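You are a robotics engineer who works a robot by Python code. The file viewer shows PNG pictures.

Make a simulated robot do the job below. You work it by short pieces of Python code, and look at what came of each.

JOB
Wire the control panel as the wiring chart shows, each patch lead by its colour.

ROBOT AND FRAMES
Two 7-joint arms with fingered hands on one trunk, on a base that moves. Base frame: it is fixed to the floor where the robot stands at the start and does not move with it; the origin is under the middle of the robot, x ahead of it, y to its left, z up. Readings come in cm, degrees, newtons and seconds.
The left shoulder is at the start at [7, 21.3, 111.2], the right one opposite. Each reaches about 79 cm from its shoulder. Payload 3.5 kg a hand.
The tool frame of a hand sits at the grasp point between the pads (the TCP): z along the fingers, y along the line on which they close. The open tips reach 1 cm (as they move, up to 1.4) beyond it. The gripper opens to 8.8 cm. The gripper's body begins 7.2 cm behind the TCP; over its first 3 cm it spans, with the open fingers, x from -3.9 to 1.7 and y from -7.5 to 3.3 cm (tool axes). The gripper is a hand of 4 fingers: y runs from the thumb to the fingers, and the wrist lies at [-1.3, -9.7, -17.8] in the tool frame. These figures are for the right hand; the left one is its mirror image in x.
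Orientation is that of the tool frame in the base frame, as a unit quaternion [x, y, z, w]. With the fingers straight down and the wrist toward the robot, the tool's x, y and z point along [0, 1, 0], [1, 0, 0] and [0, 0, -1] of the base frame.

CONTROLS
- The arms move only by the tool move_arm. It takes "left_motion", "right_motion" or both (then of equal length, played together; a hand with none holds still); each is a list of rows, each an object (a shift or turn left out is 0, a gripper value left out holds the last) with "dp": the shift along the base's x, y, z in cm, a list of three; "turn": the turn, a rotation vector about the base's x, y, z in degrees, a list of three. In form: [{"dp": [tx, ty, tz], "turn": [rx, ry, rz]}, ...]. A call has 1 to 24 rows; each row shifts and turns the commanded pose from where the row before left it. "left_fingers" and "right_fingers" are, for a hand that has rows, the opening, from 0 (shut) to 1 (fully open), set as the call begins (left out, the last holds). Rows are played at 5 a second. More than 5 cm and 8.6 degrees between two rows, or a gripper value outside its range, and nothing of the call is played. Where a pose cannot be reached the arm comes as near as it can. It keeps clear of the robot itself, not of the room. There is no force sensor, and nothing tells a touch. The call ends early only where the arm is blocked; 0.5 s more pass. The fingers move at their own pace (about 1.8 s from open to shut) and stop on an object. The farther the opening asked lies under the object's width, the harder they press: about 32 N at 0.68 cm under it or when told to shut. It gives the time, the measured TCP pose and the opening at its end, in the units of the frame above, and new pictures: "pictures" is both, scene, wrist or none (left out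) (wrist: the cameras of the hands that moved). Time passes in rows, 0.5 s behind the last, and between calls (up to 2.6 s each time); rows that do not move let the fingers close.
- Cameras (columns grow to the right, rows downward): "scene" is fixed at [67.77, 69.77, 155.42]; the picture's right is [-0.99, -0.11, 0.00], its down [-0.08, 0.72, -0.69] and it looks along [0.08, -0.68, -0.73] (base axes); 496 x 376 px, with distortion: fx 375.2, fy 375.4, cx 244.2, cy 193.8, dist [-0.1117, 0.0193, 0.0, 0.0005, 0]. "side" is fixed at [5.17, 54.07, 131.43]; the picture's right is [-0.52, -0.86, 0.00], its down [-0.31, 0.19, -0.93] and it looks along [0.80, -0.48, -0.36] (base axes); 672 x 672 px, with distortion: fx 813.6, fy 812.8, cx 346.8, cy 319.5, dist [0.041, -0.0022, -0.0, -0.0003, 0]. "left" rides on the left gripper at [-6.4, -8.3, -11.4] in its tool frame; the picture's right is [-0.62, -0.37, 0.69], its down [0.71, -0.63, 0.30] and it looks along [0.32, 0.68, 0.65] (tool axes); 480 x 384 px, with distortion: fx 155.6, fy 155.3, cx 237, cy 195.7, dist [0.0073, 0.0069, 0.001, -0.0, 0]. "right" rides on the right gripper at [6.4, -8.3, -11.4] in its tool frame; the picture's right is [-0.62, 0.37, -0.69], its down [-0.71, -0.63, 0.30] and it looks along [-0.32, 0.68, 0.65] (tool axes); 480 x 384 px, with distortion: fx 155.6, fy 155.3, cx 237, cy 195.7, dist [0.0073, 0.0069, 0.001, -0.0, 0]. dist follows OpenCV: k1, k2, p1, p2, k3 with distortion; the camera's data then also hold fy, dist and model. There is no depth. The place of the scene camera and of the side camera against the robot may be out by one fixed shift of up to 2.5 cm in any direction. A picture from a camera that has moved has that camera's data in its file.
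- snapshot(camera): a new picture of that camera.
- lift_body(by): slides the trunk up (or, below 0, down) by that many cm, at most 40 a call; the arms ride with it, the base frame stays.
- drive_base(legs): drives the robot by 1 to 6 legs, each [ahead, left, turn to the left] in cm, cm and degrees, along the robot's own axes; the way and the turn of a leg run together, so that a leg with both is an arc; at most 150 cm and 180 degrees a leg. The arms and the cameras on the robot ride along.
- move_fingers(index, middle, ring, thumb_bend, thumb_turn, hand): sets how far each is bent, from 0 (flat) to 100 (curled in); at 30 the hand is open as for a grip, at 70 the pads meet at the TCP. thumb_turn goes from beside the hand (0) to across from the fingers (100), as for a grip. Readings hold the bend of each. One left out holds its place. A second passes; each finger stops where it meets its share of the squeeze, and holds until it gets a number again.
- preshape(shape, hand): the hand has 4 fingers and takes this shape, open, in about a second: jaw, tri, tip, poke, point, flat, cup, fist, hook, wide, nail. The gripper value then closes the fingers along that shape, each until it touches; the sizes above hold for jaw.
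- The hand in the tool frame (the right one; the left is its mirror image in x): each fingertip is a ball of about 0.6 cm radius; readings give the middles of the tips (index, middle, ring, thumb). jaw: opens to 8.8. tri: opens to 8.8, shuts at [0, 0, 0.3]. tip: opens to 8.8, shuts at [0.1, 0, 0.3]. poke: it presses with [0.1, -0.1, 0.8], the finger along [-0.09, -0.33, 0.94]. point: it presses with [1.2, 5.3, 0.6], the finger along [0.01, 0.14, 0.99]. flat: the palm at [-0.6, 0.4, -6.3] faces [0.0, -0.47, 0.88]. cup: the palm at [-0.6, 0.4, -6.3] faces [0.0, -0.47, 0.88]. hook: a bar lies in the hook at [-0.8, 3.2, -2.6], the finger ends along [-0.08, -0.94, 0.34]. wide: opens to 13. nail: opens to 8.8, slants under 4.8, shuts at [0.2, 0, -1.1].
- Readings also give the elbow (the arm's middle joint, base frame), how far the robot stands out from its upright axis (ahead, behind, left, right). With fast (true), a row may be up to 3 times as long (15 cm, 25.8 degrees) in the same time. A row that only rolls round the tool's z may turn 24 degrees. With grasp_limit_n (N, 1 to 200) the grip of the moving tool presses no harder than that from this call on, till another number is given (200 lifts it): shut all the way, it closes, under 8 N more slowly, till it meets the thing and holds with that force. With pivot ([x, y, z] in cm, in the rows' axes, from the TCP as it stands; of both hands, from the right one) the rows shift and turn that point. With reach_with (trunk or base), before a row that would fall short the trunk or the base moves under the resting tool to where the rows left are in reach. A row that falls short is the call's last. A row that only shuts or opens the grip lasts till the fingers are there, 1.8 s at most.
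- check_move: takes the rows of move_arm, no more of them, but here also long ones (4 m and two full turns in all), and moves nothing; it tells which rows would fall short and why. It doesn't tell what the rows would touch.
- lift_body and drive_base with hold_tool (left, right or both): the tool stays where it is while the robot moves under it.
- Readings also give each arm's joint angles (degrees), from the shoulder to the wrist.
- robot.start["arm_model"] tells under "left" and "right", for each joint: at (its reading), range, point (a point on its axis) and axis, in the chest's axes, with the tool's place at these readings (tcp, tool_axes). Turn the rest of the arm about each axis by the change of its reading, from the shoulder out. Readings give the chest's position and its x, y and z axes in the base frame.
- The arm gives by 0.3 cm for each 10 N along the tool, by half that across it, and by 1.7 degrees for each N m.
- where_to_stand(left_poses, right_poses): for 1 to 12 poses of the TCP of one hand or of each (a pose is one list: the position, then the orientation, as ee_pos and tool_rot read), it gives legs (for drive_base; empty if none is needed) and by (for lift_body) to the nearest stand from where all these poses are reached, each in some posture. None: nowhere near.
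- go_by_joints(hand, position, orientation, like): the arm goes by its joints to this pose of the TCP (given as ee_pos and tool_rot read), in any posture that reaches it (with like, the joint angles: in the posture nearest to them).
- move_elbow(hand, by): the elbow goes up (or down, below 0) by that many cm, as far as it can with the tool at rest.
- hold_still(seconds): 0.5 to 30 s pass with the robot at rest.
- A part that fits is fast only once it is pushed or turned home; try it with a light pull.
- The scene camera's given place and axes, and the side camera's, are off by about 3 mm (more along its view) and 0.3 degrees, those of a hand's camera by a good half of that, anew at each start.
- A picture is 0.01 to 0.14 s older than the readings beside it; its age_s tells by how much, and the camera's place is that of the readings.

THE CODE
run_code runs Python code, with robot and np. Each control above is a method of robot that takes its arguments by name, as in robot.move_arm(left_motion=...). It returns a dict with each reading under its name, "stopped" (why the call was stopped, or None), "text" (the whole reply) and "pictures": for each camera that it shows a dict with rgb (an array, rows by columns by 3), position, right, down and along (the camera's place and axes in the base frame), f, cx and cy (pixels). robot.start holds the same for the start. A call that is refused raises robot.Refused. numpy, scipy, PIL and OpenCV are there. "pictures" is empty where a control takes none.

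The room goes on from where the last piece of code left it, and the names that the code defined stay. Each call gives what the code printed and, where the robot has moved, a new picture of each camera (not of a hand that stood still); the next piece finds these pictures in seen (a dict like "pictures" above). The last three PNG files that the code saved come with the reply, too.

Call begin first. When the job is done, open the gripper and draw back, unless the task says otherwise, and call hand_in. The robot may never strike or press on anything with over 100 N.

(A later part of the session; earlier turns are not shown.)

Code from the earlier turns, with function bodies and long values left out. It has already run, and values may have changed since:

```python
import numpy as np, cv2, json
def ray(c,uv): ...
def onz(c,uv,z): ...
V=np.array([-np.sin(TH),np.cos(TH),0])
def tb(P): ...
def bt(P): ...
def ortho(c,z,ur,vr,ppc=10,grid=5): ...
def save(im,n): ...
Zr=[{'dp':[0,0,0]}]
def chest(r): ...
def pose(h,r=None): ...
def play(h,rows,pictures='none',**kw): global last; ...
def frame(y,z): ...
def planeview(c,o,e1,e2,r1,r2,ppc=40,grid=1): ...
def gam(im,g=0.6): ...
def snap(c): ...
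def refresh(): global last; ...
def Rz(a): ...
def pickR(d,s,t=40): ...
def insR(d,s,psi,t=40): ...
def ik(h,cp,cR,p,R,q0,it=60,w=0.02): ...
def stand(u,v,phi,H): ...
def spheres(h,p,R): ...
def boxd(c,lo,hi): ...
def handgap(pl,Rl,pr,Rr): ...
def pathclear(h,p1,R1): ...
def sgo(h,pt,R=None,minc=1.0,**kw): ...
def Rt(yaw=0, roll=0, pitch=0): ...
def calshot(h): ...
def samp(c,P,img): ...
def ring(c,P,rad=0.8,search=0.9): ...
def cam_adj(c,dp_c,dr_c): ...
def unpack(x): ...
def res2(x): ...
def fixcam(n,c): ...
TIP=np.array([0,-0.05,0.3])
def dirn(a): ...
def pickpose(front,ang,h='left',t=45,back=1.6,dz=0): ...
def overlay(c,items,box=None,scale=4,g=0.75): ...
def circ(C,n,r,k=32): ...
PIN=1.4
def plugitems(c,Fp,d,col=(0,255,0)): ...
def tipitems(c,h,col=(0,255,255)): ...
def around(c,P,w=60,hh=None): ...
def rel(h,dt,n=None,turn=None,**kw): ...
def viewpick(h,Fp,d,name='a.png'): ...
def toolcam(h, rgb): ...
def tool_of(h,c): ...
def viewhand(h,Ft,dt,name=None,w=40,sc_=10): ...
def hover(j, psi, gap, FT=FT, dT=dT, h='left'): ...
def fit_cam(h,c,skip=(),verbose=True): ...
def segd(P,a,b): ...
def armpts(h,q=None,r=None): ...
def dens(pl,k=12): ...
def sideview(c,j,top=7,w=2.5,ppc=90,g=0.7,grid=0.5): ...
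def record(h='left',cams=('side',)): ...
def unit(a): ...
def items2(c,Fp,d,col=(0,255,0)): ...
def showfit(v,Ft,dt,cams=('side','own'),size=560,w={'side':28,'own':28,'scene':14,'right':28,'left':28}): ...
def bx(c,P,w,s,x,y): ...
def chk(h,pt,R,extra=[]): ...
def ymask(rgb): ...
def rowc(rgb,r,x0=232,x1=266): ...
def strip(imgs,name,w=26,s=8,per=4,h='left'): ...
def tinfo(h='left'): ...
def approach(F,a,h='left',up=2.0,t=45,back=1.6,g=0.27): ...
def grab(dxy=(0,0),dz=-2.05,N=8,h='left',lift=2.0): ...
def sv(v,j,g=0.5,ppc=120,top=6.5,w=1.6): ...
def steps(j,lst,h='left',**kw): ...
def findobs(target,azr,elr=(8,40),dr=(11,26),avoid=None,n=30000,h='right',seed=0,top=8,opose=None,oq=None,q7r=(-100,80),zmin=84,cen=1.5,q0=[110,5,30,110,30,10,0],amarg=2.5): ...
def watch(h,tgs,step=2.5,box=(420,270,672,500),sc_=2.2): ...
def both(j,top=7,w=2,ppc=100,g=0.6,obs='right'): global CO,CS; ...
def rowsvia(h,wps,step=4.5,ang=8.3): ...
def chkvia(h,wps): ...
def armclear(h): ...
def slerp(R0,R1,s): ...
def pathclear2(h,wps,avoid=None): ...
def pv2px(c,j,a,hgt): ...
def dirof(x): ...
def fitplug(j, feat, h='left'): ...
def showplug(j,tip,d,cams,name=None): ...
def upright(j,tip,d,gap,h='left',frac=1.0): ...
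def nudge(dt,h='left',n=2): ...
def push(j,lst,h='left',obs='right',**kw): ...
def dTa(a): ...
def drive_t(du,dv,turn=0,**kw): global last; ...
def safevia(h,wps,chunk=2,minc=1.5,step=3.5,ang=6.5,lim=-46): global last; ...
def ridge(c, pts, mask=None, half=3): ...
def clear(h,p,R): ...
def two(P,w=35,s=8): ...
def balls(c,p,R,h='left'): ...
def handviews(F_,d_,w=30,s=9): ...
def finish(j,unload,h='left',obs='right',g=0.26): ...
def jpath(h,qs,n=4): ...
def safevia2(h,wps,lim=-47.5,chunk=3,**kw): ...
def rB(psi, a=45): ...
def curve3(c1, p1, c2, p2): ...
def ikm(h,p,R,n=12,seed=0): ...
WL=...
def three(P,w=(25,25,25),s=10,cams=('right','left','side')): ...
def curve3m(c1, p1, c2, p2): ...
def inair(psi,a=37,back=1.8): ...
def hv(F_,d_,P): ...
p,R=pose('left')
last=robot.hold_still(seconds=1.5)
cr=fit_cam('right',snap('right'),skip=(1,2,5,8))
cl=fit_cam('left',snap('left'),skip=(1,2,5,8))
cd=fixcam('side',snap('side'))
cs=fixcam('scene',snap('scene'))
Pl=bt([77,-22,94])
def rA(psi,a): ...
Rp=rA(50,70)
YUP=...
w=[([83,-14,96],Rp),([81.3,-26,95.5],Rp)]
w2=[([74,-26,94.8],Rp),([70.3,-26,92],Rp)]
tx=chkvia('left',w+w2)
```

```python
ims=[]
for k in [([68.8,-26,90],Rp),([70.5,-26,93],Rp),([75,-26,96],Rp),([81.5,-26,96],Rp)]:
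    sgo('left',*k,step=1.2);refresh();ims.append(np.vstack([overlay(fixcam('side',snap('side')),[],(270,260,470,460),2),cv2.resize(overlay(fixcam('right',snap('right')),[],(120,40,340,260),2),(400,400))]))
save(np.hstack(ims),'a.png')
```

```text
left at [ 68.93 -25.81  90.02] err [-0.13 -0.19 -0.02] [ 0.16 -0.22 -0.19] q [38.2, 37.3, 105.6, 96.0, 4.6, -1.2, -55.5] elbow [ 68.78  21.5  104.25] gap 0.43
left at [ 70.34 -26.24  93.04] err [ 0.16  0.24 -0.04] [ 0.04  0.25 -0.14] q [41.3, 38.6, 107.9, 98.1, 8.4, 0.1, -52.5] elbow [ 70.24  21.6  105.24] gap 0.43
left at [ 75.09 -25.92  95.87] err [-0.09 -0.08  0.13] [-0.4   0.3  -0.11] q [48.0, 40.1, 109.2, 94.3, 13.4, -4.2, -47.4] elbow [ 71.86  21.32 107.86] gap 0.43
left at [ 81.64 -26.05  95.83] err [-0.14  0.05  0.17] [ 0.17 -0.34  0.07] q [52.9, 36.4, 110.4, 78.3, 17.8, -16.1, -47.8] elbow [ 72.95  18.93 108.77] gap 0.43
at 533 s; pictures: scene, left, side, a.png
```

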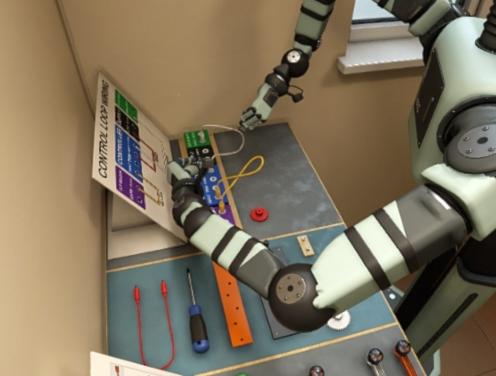

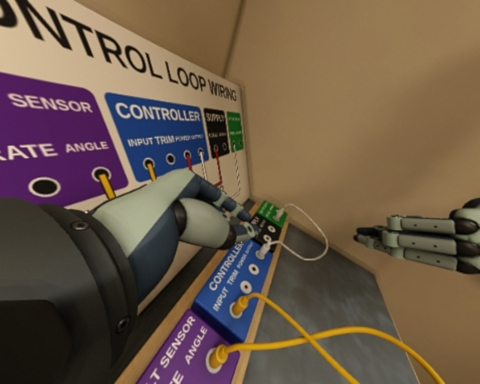

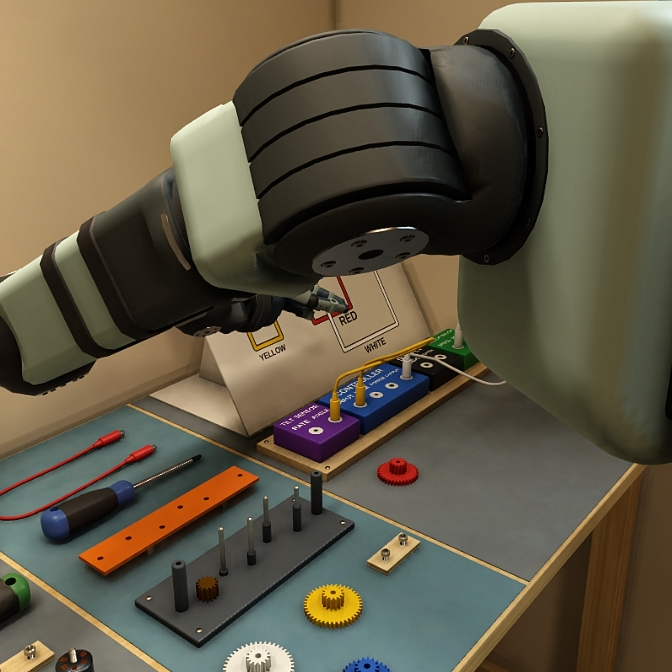

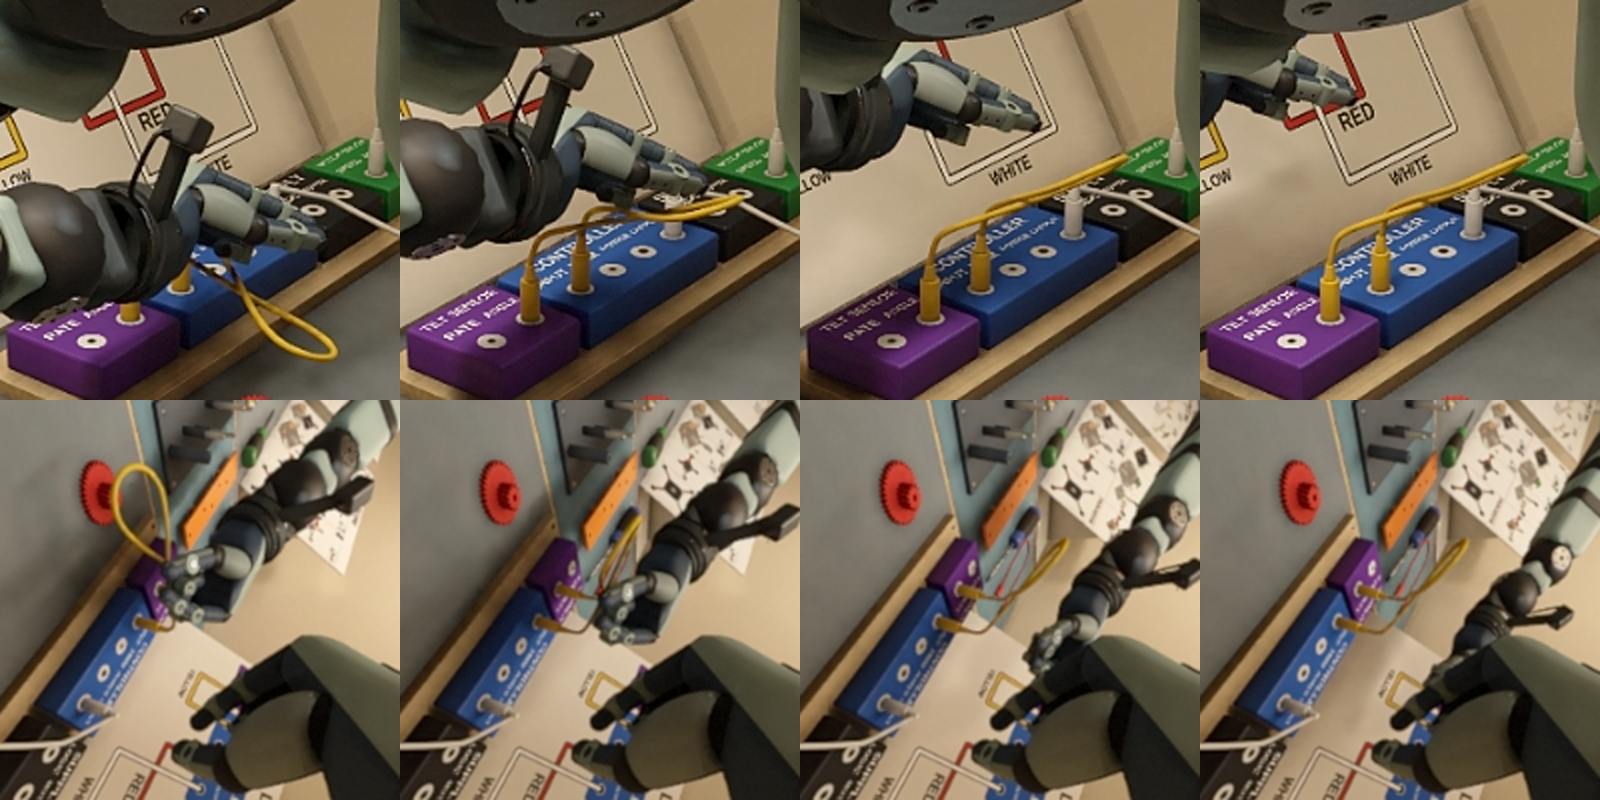

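```python
cs=fixcam('scene',snap('scene'))
def onplane(c,uv,n,val):
    o,d=ray(c,uv);return tb(o+d*(val-o@n)/(d@n))
A=onplane(cs,(92.5,178),V,-14.5);print('wiring chart top corner',A)
print('2nd chart top corner if same height',tb(onz(cs,(91,352),A[2])),'or at v=19',onplane(cs,(91,352),V,19))
cr=fit_cam('right',snap('right'),skip=(1,2,5,8))
save(overlay(cr,[(bt([[87,19,80],[87+(A[2]-80)*.577,19,A[2]]]),(0,255,0))],(200,0,380,140),6),'a.png')
_clear0=globals().get('_clear0',clear)
def clear(h,p,R):
    d=_clear0(h,p,R);c,r=spheres(h,p,R)
    v=np.hypot(np.maximum(0,(87.0-c[:,0])*.866+(c[:,2]-80)*.5),np.maximum(0,17-c[:,1]))-r;d['chart2']=(round(float(v.min()),1),int(v.argmin()));return d
RV=pickR(-V,1,15)
w=[([82,-12,98],slerp(pose('left')[1],RV,0.35)),([90,-4,96],RV),([97,-3.5,88],RV)]
print(pathclear2('left',w),chkvia('left',w+[([100.2,-3.8,80.8],RV)]))
```

```text
wiring chart top corner [102.11 -14.5  106.09]
2nd chart top corner if same height [101.68  18.91 106.09] or at v=19 [101.61  19.   106.3 ]
right sockets [0, 3, 4, 7, 9] corr [-0.01  0.06  0.1  -0.    0.06  0.06] cost 1.6
{'table': 7.1, 'panel': 10.0, 'wall': 29.7, 'back': 7.0, 'chart': 5.5, 'posts': 14.0, 'chart2': 13.5, 'other': 13.6} every row is in reach
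at 533 s; pictures: scene, side, a.png
```

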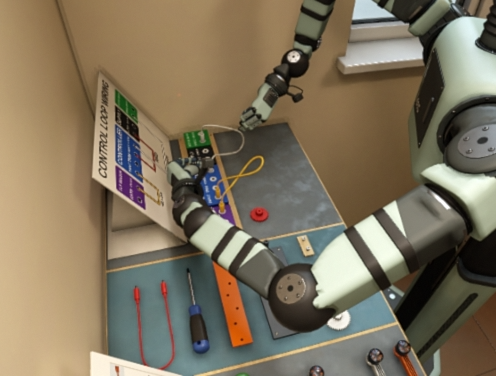

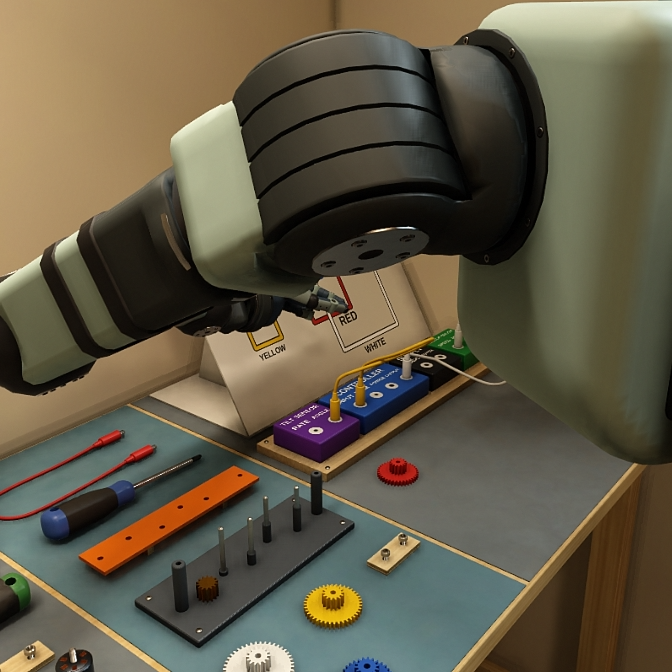

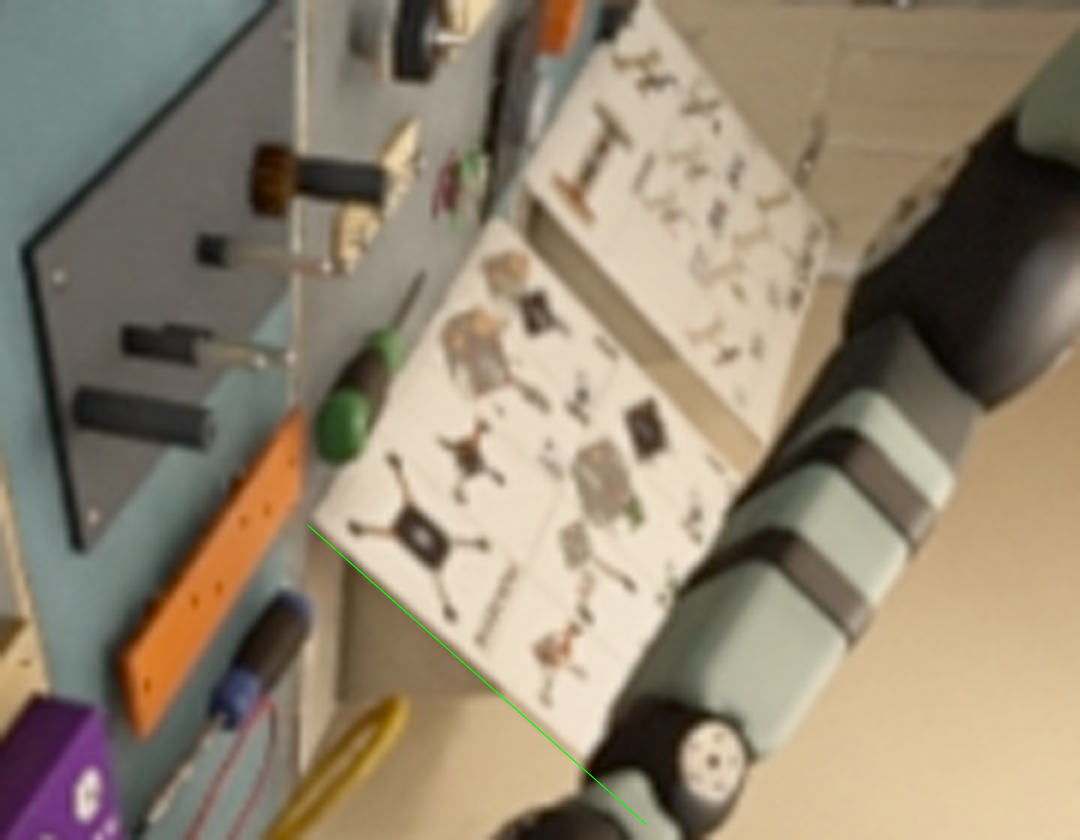

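```python
play('left',Zr,left_fingers=0.27)
sgo('left',*w[0]);sgo('left',*w[1]);refresh();ca=fit_cam('left',snap('left'),skip=(1,2,5,8))
sgo('left',*w[2]);refresh();cb=fixcam('left',snap('left'));cd=fixcam('side',snap('side'))
save(np.hstack([ortho(c,80.6,(91,104),(-8,4),42,1) for c in(ca,cb,cd)]),'a.png')
save(overlay(cd,[],(0,420,170,530),9),'b.png');print(tb(armpts('left')@np.eye(3)) if 0 else armpts('left'))
```

```text
left at [ 81.91 -11.94  98.16] err [ 0.09 -0.06 -0.16] [-0.01 -0.13  0.07] q [54.6, 64.8, 112.1, 112.1, 27.8, 8.2, -37.1] elbow [ 71.14  31.93 115.54] gap 2.19
left at [90.06 -3.82 96.2 ] err [-0.06 -0.18 -0.2 ] [ 0.01 -0.08  0.12] q [71.1, 55.0, 107.9, 108.9, 72.0, 43.2, -14.3] elbow [ 74.53  26.18 118.14] gap 2.19
no sockets
left at [96.95 -3.42 87.79] err [ 0.05 -0.08  0.21] [-0.21  0.05  0.11] q [66.2, 52.0, 100.1, 87.2, 44.1, 37.4, -39.7] elbow [ 74.19  25.63 114.51] gap 2.19
[[ 44.27   9.9  122.67]
 [ 47.56  15.79 122.66]
 [ 55.31  19.45 120.45]
 [ 74.52  25.36 114.85]
 [ 86.49   6.99 110.5 ]
 [ 87.25   2.57 104.83]
 [ 90.58   1.43 100.6 ]]
at 540 s; pictures: scene, left, side, a.png, b.png
```

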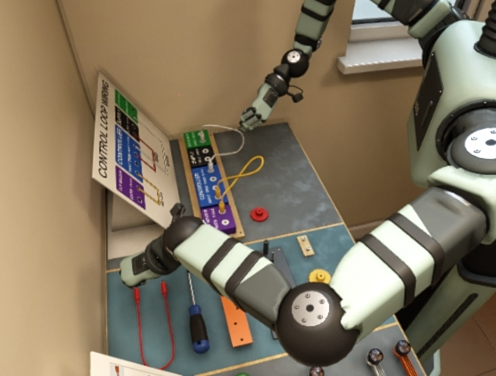

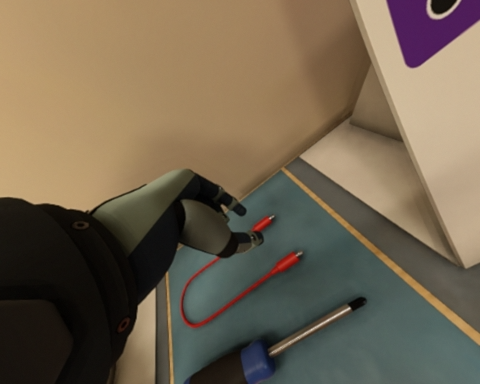

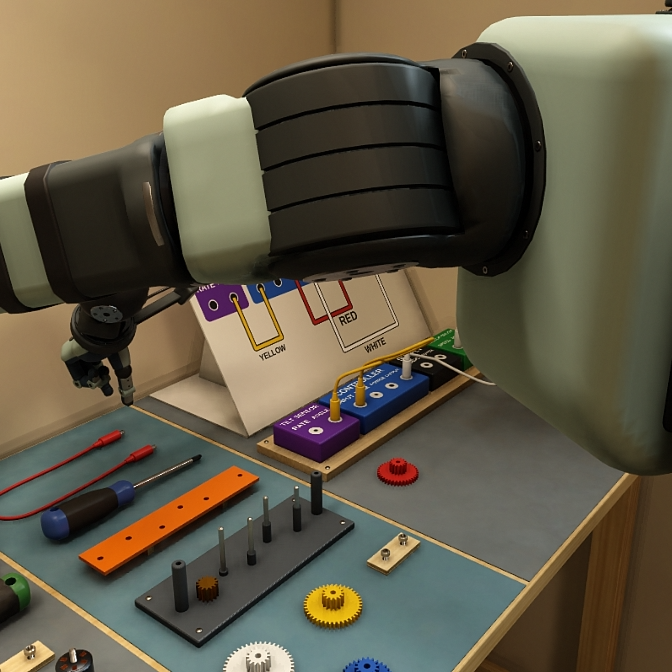

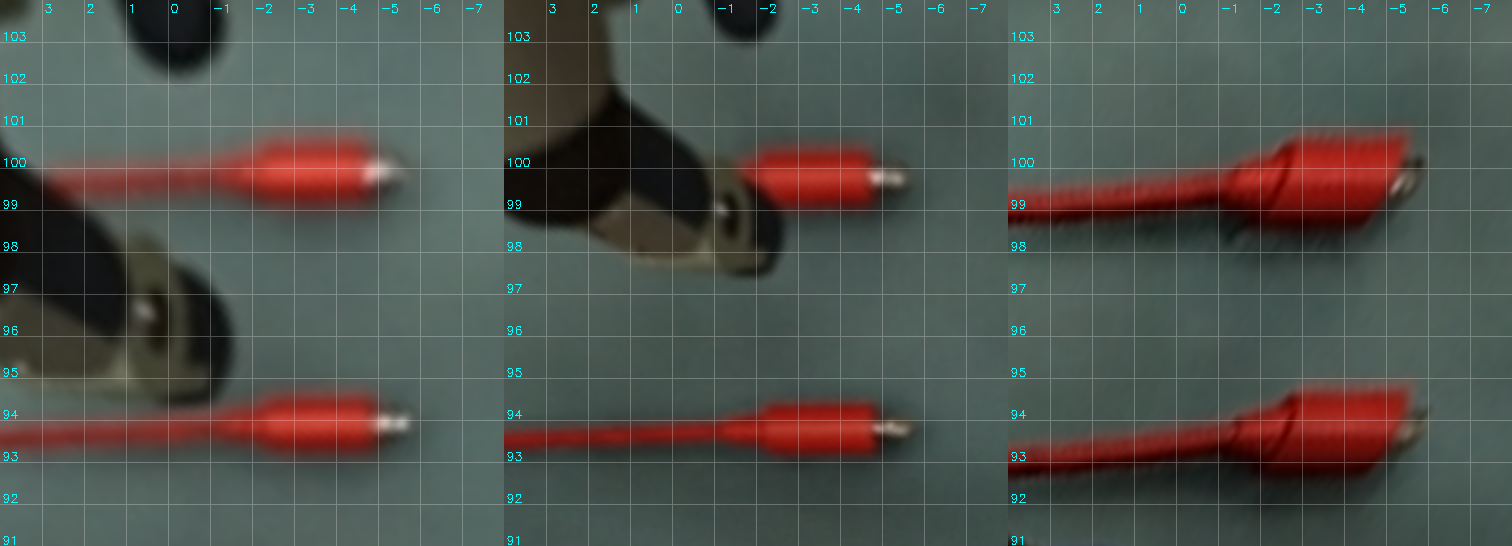

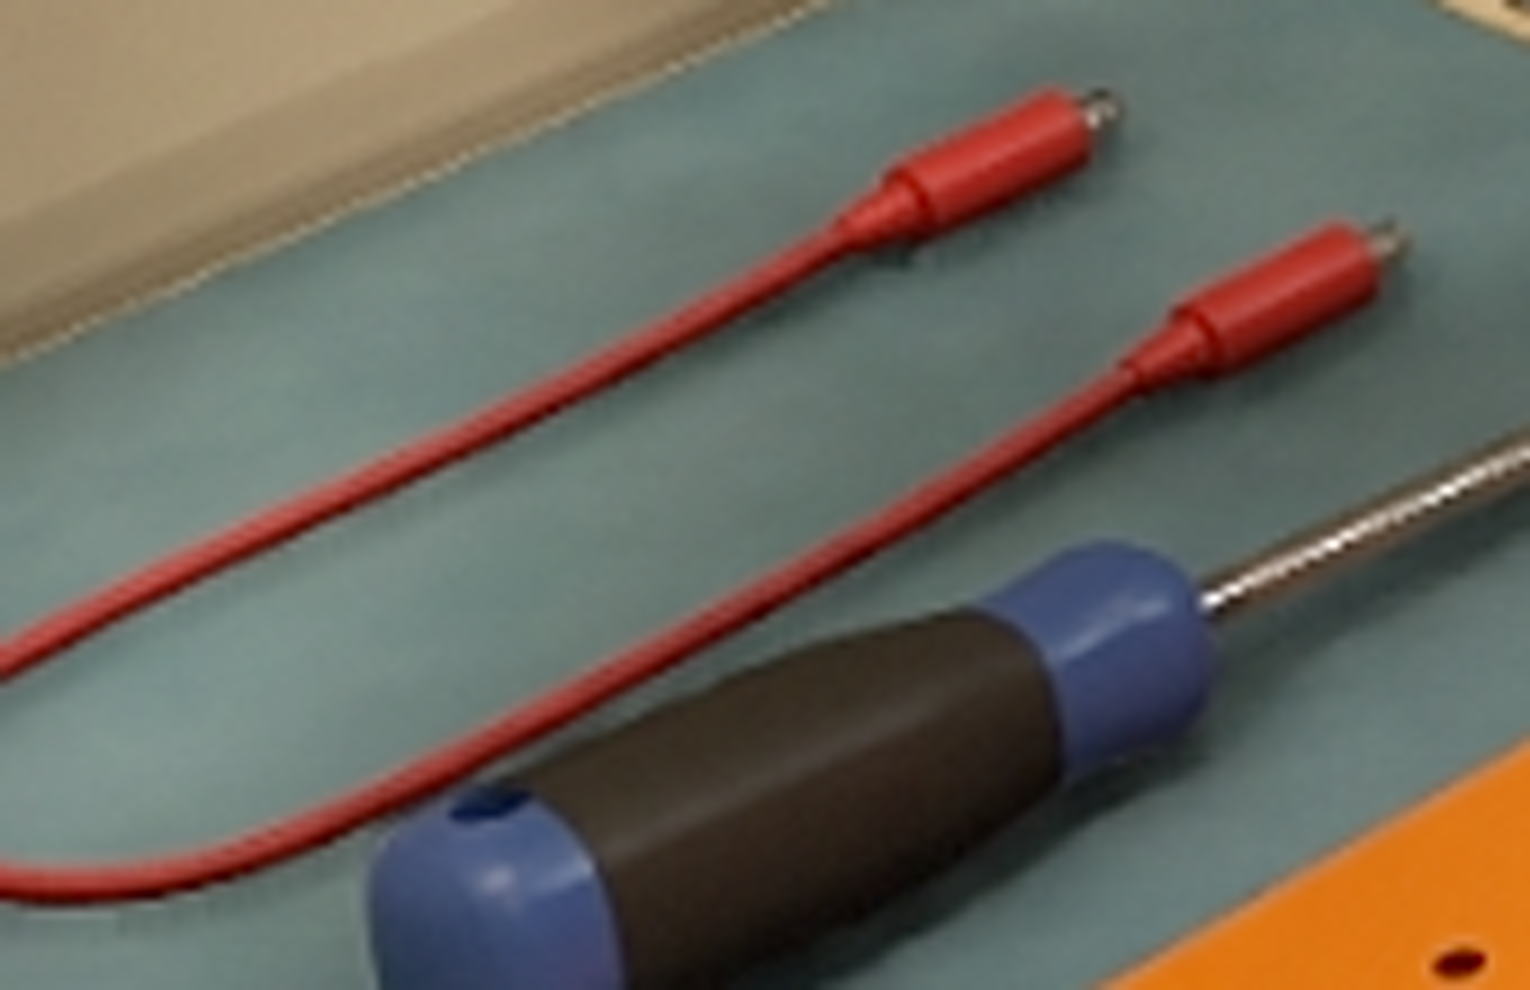

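```python
RP=([68,-39,120],rB(-20,48));print(pathclear2('right',[RP]),chkvia('right',[RP]))
def RB(head,t): return pickR(dirn(head),1,t)
FR=np.array([99.8,-4.7,80.6])
def pp(F,head,t,back=1.5): R=RB(head,t);return tb(bt(F)-dirn(head)*back-R@TIP),R
for t in(15,30):
    p0,R0=pp(FR,-90,t)
    for hd_end,te in((-50,t),):
        wps=[(p0,R0),([98,2,100],R0),([95,0,121],RB(-100,t+30)),([75,-6,121],RB(-115,t+30)),([60,-15,119],RB(-110,t+30)),([60,-21,106],RB(-80,t+15)),([63,-29,92],RB(-58,t)),pp([67,-35.5,80.65],hd_end,t)]
        rows=rowsvia('left',wps,14,25);print(t,len(rows),robot.check_move(left_motion=rows)['text'][:420])
        q=np.array(last['left_joint angles'])
        for p,R in wps:
            q,e,m,ps=ik('left',*chest(last),bt(p),R,q);print(np.round(p,1),q.round(),round(e,2),'elbow',tb(ps[3]).round(),'wrist',tb(ps[5]).round())
```

```text
{'table': 15.9, 'panel': 13.5, 'wall': 8.9, 'back': 38.4, 'chart': 23.4, 'posts': 27.1, 'chart2': 55.6, 'other': 30.3} every row is in reach
15 14 left hand would fall short: row 8, 9, 10, 11, 12, 13, 14 (row 8: joint 4 at its end (1 is at the shoulder); short by 4.1 cm and 1.0 degrees; no clear posture reaches the last pose from here; it does with the base 0.0 cm ahead and -10.0 to the left; it does with the tool turned by [-28.0, -9.0, -6.0] degrees about the base axes; with reach_with the robot looks for a place from which the rows are in reach)
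left fingert
[99.8 -3.1 80.9] [ 78.  42.  64.  70.  24.  23. -30.] 0.0 elbow [ 76.  20. 117.] wrist [90.  3. 98.]
[ 98   2 100] [115.  58.  55.  98.  48.  19. -20.] 0.0 elbow [ 74.  28. 128.] wrist [ 88.   8. 117.]
[ 95   0 121] [125.  72.  77.  98.  53.  -8. -21.] 0.0 elbow [ 69.  35. 129.] wrist [ 88.  15. 133.]
[ 75  -6 121] [129.  77.  87. 136.  56.  -6.   2.] 0.0 elbow [ 68.  37. 129.] wrist [ 72.  10. 133.]
[ 60 -15 119] [146.  36.  87. 144.  62.  12.  67.] 0.48 elbow [ 68.  22. 144.] wrist [ 58.  -1. 135.]
[ 60 -21 106] [144. -21.  73. 131.  72.   3. 108.] 0.0 elbow [ 55.  -4. 144.] wrist [ 49. -13. 121.]
[ 63 -29  92] [102. -23.  57.  71.  84.  -1.  83.] 0.54 elbow [ 64.  -9. 126.] wrist [ 62. -27. 110.]
[ 66.  -34.3  80.9] [ 71. -23.  32.  29.  84.  -4.  71.] 1.44 elbow [ 63.  -7. 112.] wrist [ 73. -21.  95.]
30 14 left hand would fall short: row 8, 9, 10, 11, 12, 13, 14 (row 8: joint 4 at its end (1 is at the shoulder); short by 5.6 cm and 1.0 degrees; no clear posture reaches the last pose from here; it does with the base 0.0 cm ahead and -10.0 to the left; it does with the tool turned by [-11.0, 6.0, -8.0] degrees about the base axes; with reach_with the robot looks for a place from which the rows are in reach)
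left fingerti
[99.8 -3.  80.9] [ 73.  48.  64.  71.   6.  15. -30.] 0.0 elbow [ 75.  23. 115.] wrist [90.  7. 96.]
[ 98   2 100] [106.  69.  63. 100.  34.  16. -26.] 0.0 elbow [ 72.  33. 125.] wrist [ 88.  12. 115.]
[ 95   0 121] [118.  80.  78. 101.  37. -12. -16.] 0.0 elbow [ 68.  37. 126.] wrist [ 88.  17. 129.]
[ 75  -6 121] [121.  87.  85. 138.  40.  -5.   0.] 0.0 elbow [ 65.  39. 125.] wrist [ 73.  13. 129.]
[ 60 -15 119] [138.  49.  85. 144.  58.  29.  65.] 0.85 elbow [ 70.  27. 138.] wrist [ 63.   1. 133.]
[ 60 -21 106] [139. -23.  73. 139.  84.  18. 133.] 0.14 elbow [ 56.  -5. 142.] wrist [ 49. -10. 119.]
[ 63 -29  92] [101. -23.  56.  82.  84.  12. 103.] 0.51 elbow [ 64.  -9. 126.] wrist [ 59. -24. 108.]
[ 66.  -34.2  80.9] [ 44. -21.  95.  50.   7.  96. -18.] 0.0 elbow [ 57.  -5. 104.] wrist [ 52. -33.  96.]
at 540 s; pictures: scene, side
```

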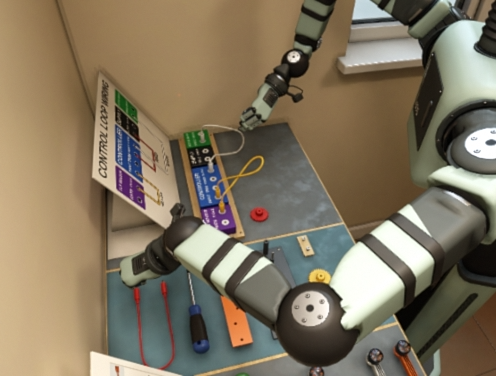

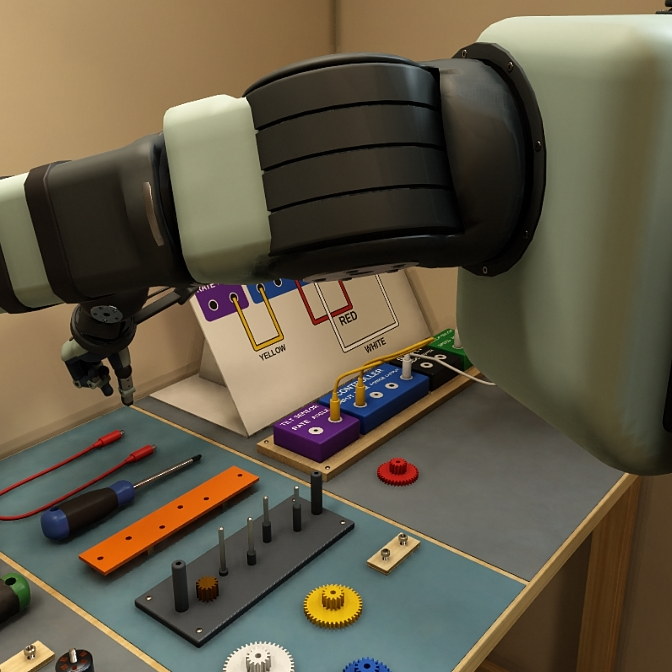

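```python
safevia2('right',[RP],lim=-46)
PIN_Y=PIN;PIN=0.95
p0,R0=pp(FR,-90,25,1.5);print(p0,clear('left',bt(p0),R0))
sgo('left',p0+[0,0,2],R0,step=2);refresh()
c=fixcam('left',snap('left'));print('want',p0+[0,0,2],'cam says',tb(tool_of('left',c)[0]),tb(pose('left')[0]))
cd=fixcam('side',snap('side'))
save(np.hstack([overlay(k,items2(k,bt(FR),dirn(-90)),around(k,bt(FR+[0,1.3,0.5]),35),10) for k in(c,cd)]),'a.png')
```

```text
right at [ 67.96 -38.93 120.34] err [ 0.04 -0.07 -0.34] [ 0.13 -0.15 -0.02] [161.0, 7.8, -19.8, 113.1, -57.1, -14.4, -105.5] elbow [ 34.67 -31.93 149.24] worst -36.5
[99.85 -3.07 80.87] {'table': (-0.1, 0), 'panel': (14.9, 17), 'wall': (51.1, 17), 'back': (4.2, 12), 'chart': (9.0, 17), 'posts': (14.9, 16), 'chart2': (8.0, 16)}
left at [99.79 -3.11 82.81] err [0.06 0.04 0.06] [ 0.24  0.04 -0.06] q [57.5, 50.7, 99.2, 74.4, 22.5, 23.7, -48.9] elbow [ 73.16  25.58 112.16] gap 2.19
want [99.85 -3.07 82.87] cam says [99.97 -2.87 82.91] [99.95 -3.11 82.89]
at 544 s; pictures: scene, right, left, side, a.png
```

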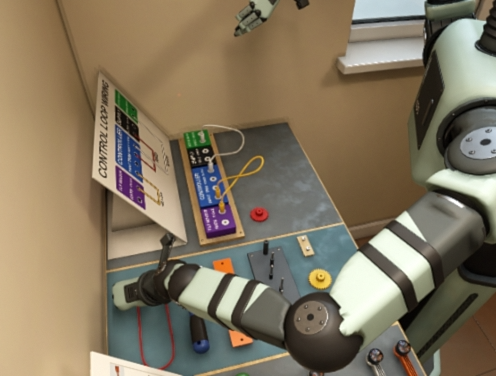

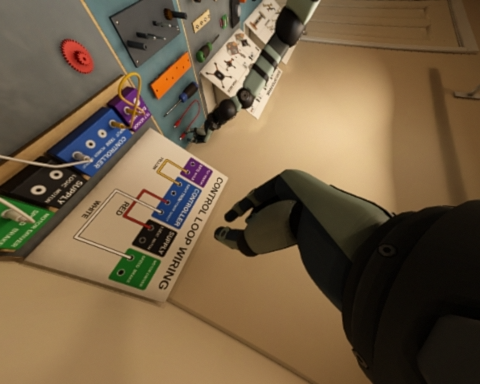

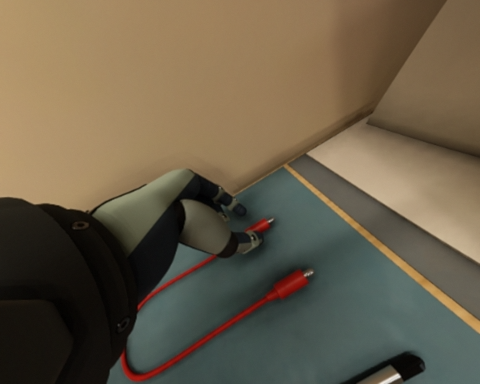

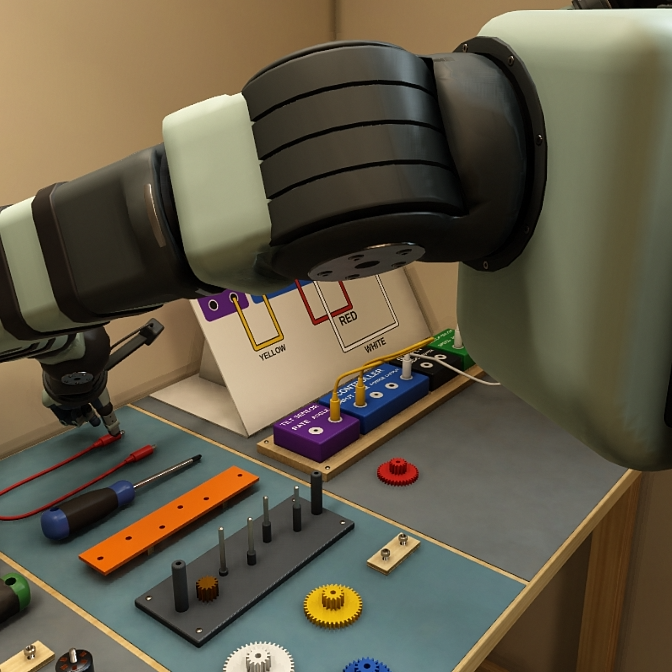

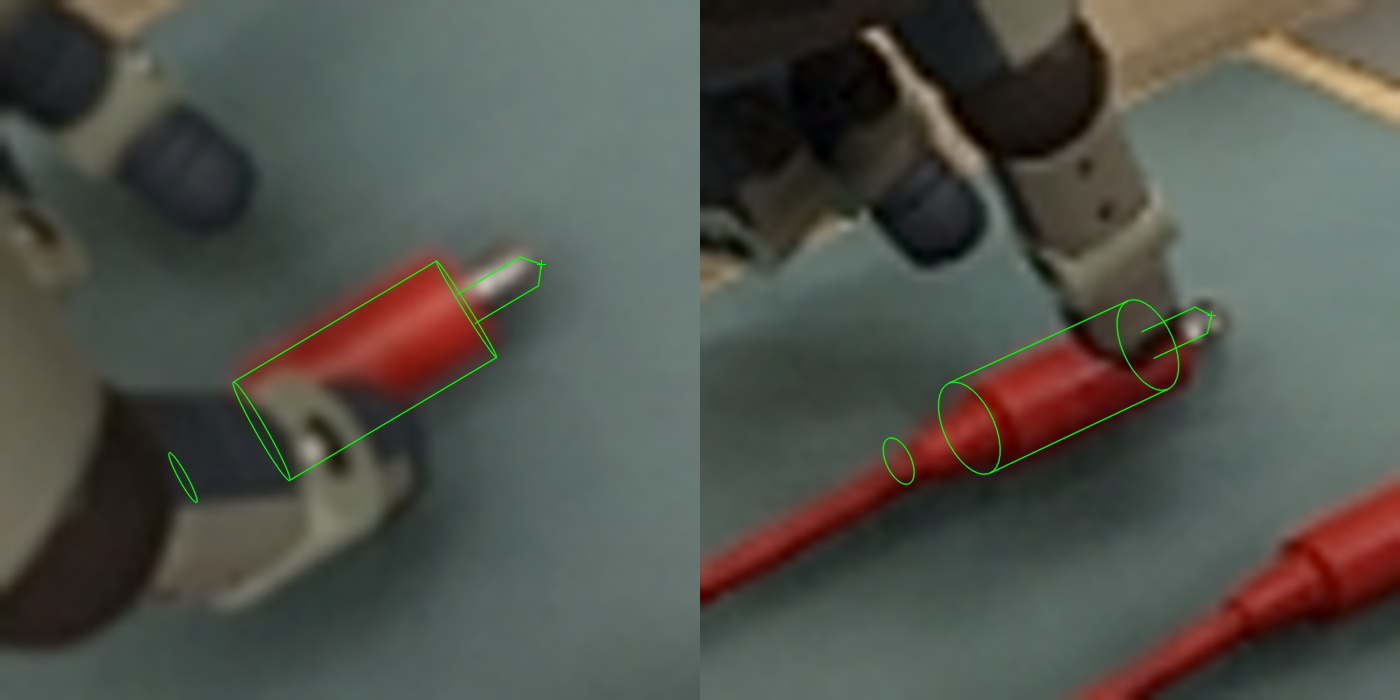

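```python
grab((0,-0.05),dz=-2.1,N=8,lift=2.0)
nudge([0,1,5],n=4);refresh();print(tinfo())
save(overlay(fixcam('side',snap('side')),[],(0,330,200,540),5),'b.png')
```

```text
[99.93 -3.17 81.03] (545.9, 2.28, [0.05, 1.72, 0.27], [0.0, -1.8, 0.27])
(548.6, 0.82, [-0.11, 0.81, 0.22], [-0.11, -1.1, 0.16])
(549.9, 0.55, [-0.12, 0.88, 0.32], [-0.12, -1.04, 0.27])
(551.7, 0.55, [-0.12, 0.88, 0.32], [-0.12, -1.04, 0.27])
at 552 s; pictures: scene, left, side, a.png, b.png
```

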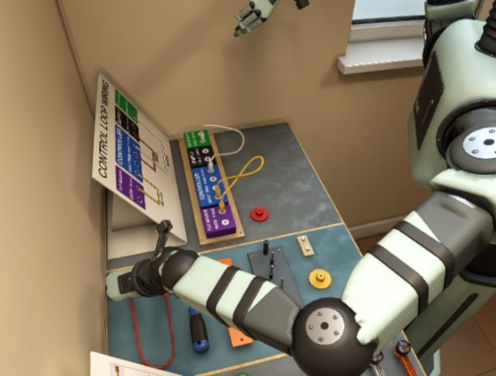

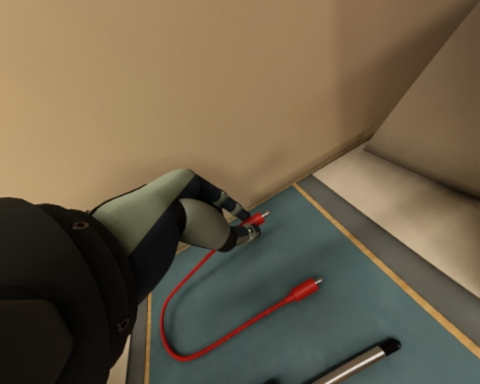

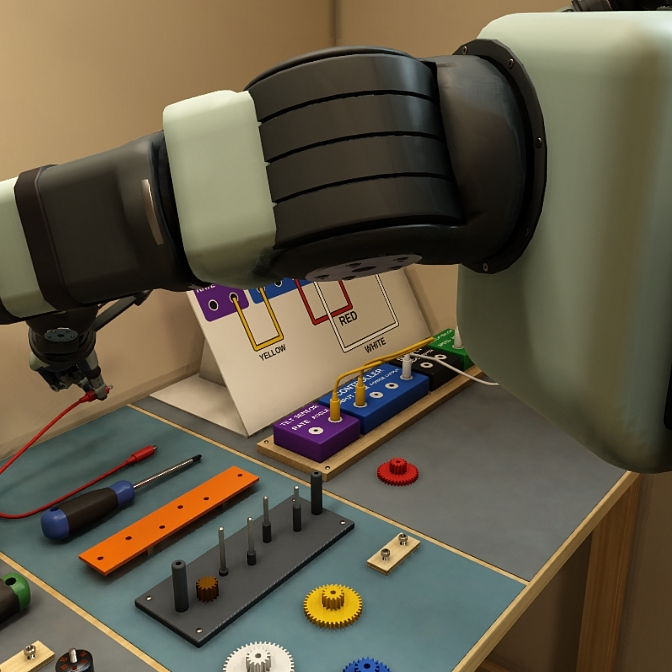

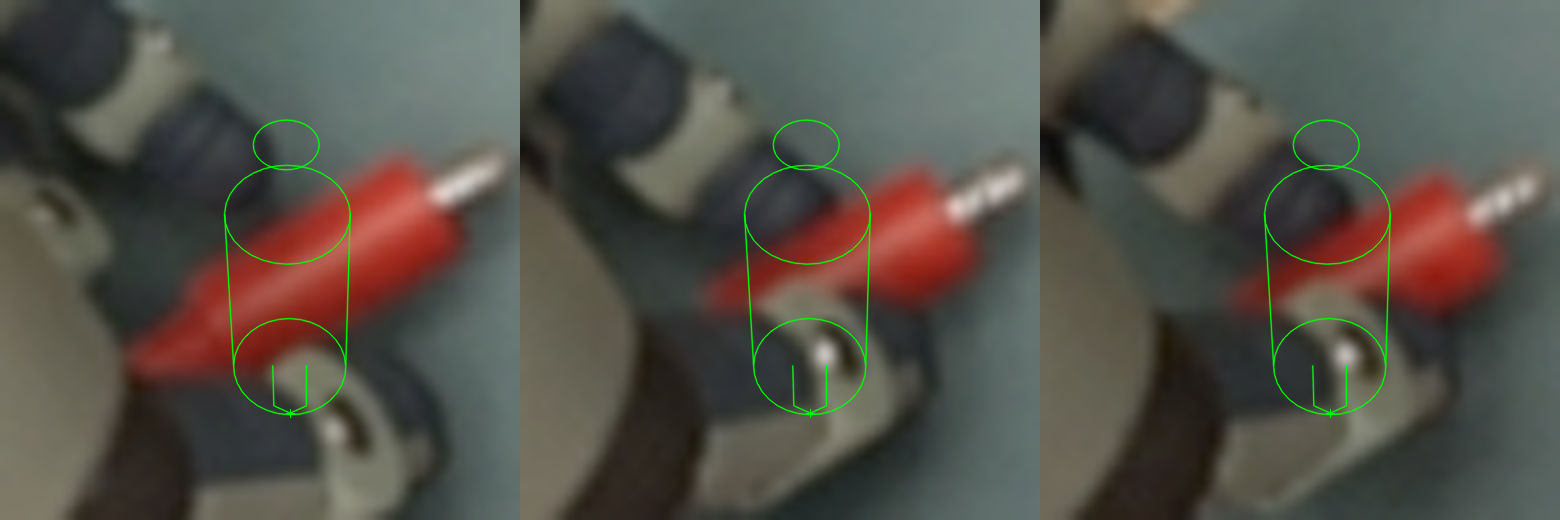

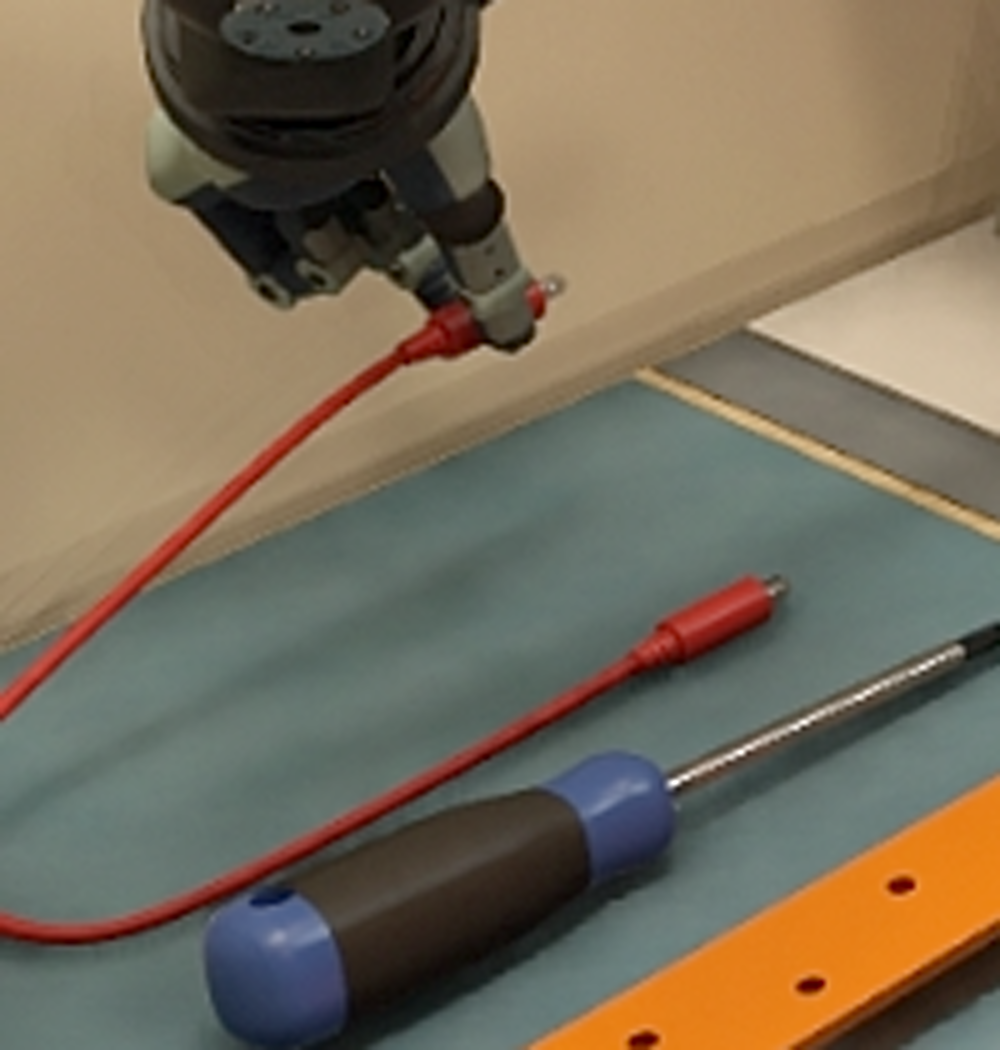

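```python
ims=[]
for k in [([98,-2,97],RB(-90,30)),([96.5,-2,107],RB(-90,40)),([95.5,-2,114],RB(-90,50))]:
    if not chk('left',*k): break
    sgo('left',*k,step=2);refresh();ims.append(overlay(fixcam('side',snap('side')),[],(0,200,220,540),2.4))
save(np.hstack(ims),'a.png');print(tinfo(),armpts('left'))
```

```text
left at [98.13 -1.85 97.04] err [-0.13 -0.15 -0.04] [ 0.06 -0.15 -0.32] q [68.9, 63.8, 106.9, 95.3, 42.8, 25.0, -34.7] elbow [ 72.28  30.48 117.93] gap 0.55
left at [ 96.66  -2.34 106.92] err [-0.16  0.34  0.08] [0.02 0.16 0.14] q [74.5, 70.0, 114.1, 104.0, 49.3, 19.0, -24.3] elbow [ 71.23  32.83 120.58] gap 0.54
left at [ 95.34  -1.85 114.21] err [ 0.16 -0.15 -0.21] [-0.15 -0.21 -0.09] q [79.1, 75.2, 117.2, 108.2, 49.1, 12.2, -16.3] elbow [ 69.94  35.12 122.2 ] gap 0.54
(559.9, 0.54, [-0.12, 0.88, 0.32], [-0.12, -1.04, 0.27]) [[ 44.09  10.02 122.64]
 [ 47.38  15.91 122.63]
 [ 53.51  22.29 122.19]
 [ 69.82  35.29 122.01]
 [ 82.32  17.95 128.54]
 [ 85.4   12.68 124.67]
 [ 88.71   9.32 121.84]]
at 560 s; pictures: scene, left, side, a.png
```

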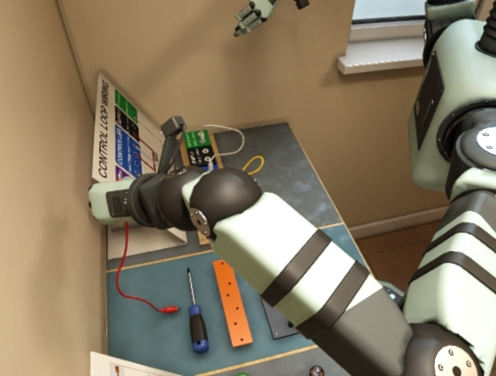

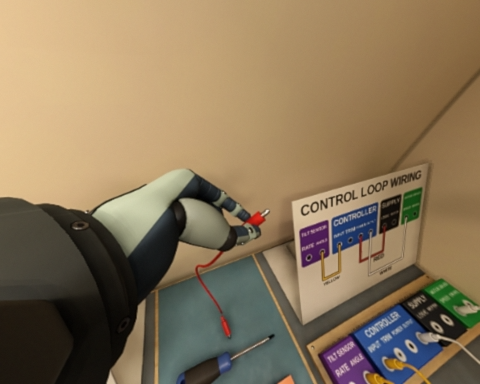

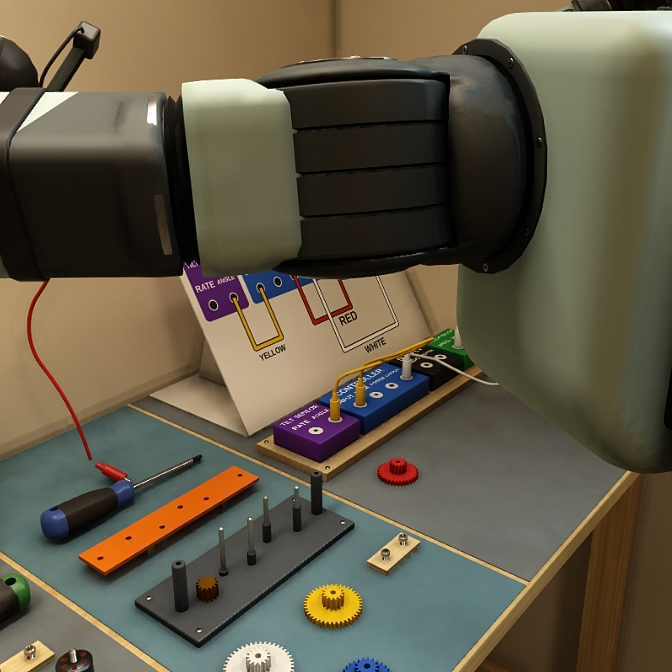

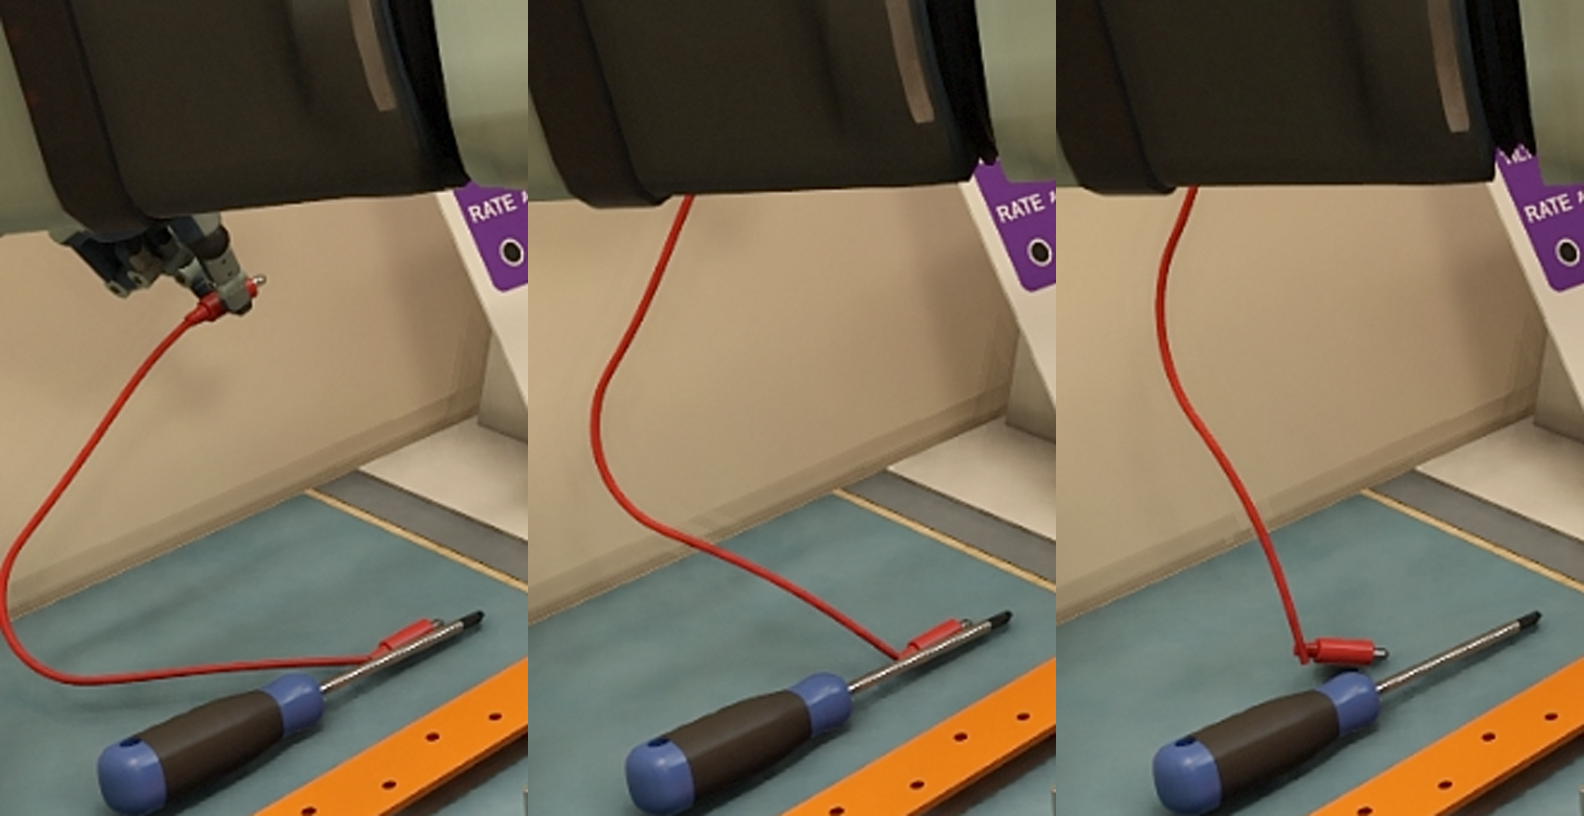

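```python
k=([95.5,-2,123],RB(-90,55))
if chk('left',*k):
    sgo('left',*k,step=1.5);last=robot.hold_still(seconds=3)
cd=fixcam('side',snap('side'));cs=fixcam('scene',snap('scene'));cl=fixcam('left',snap('left'))
Ph=bt([94,1,88])
save(np.hstack([overlay(c,[],around(c,Ph,w),300//w,g=.7) for c,w in((cd,100),(cs,50),(cl,50))]),'a.png');print(tinfo())
```

```text
left at [ 95.58  -2.16 123.04] err [-0.08  0.16 -0.04] [ 0.14 -0.11  0.02] q [89.5, 71.9, 121.8, 103.1, 59.0, 6.6, -11.8] elbow [ 70.56  33.82 124.05] gap 0.56
(568.6, 0.01, [-0.06, 0.32, 0.46], [0.16, -0.37, 0.32])
at 570 s; pictures: scene, left, side, a.png
```

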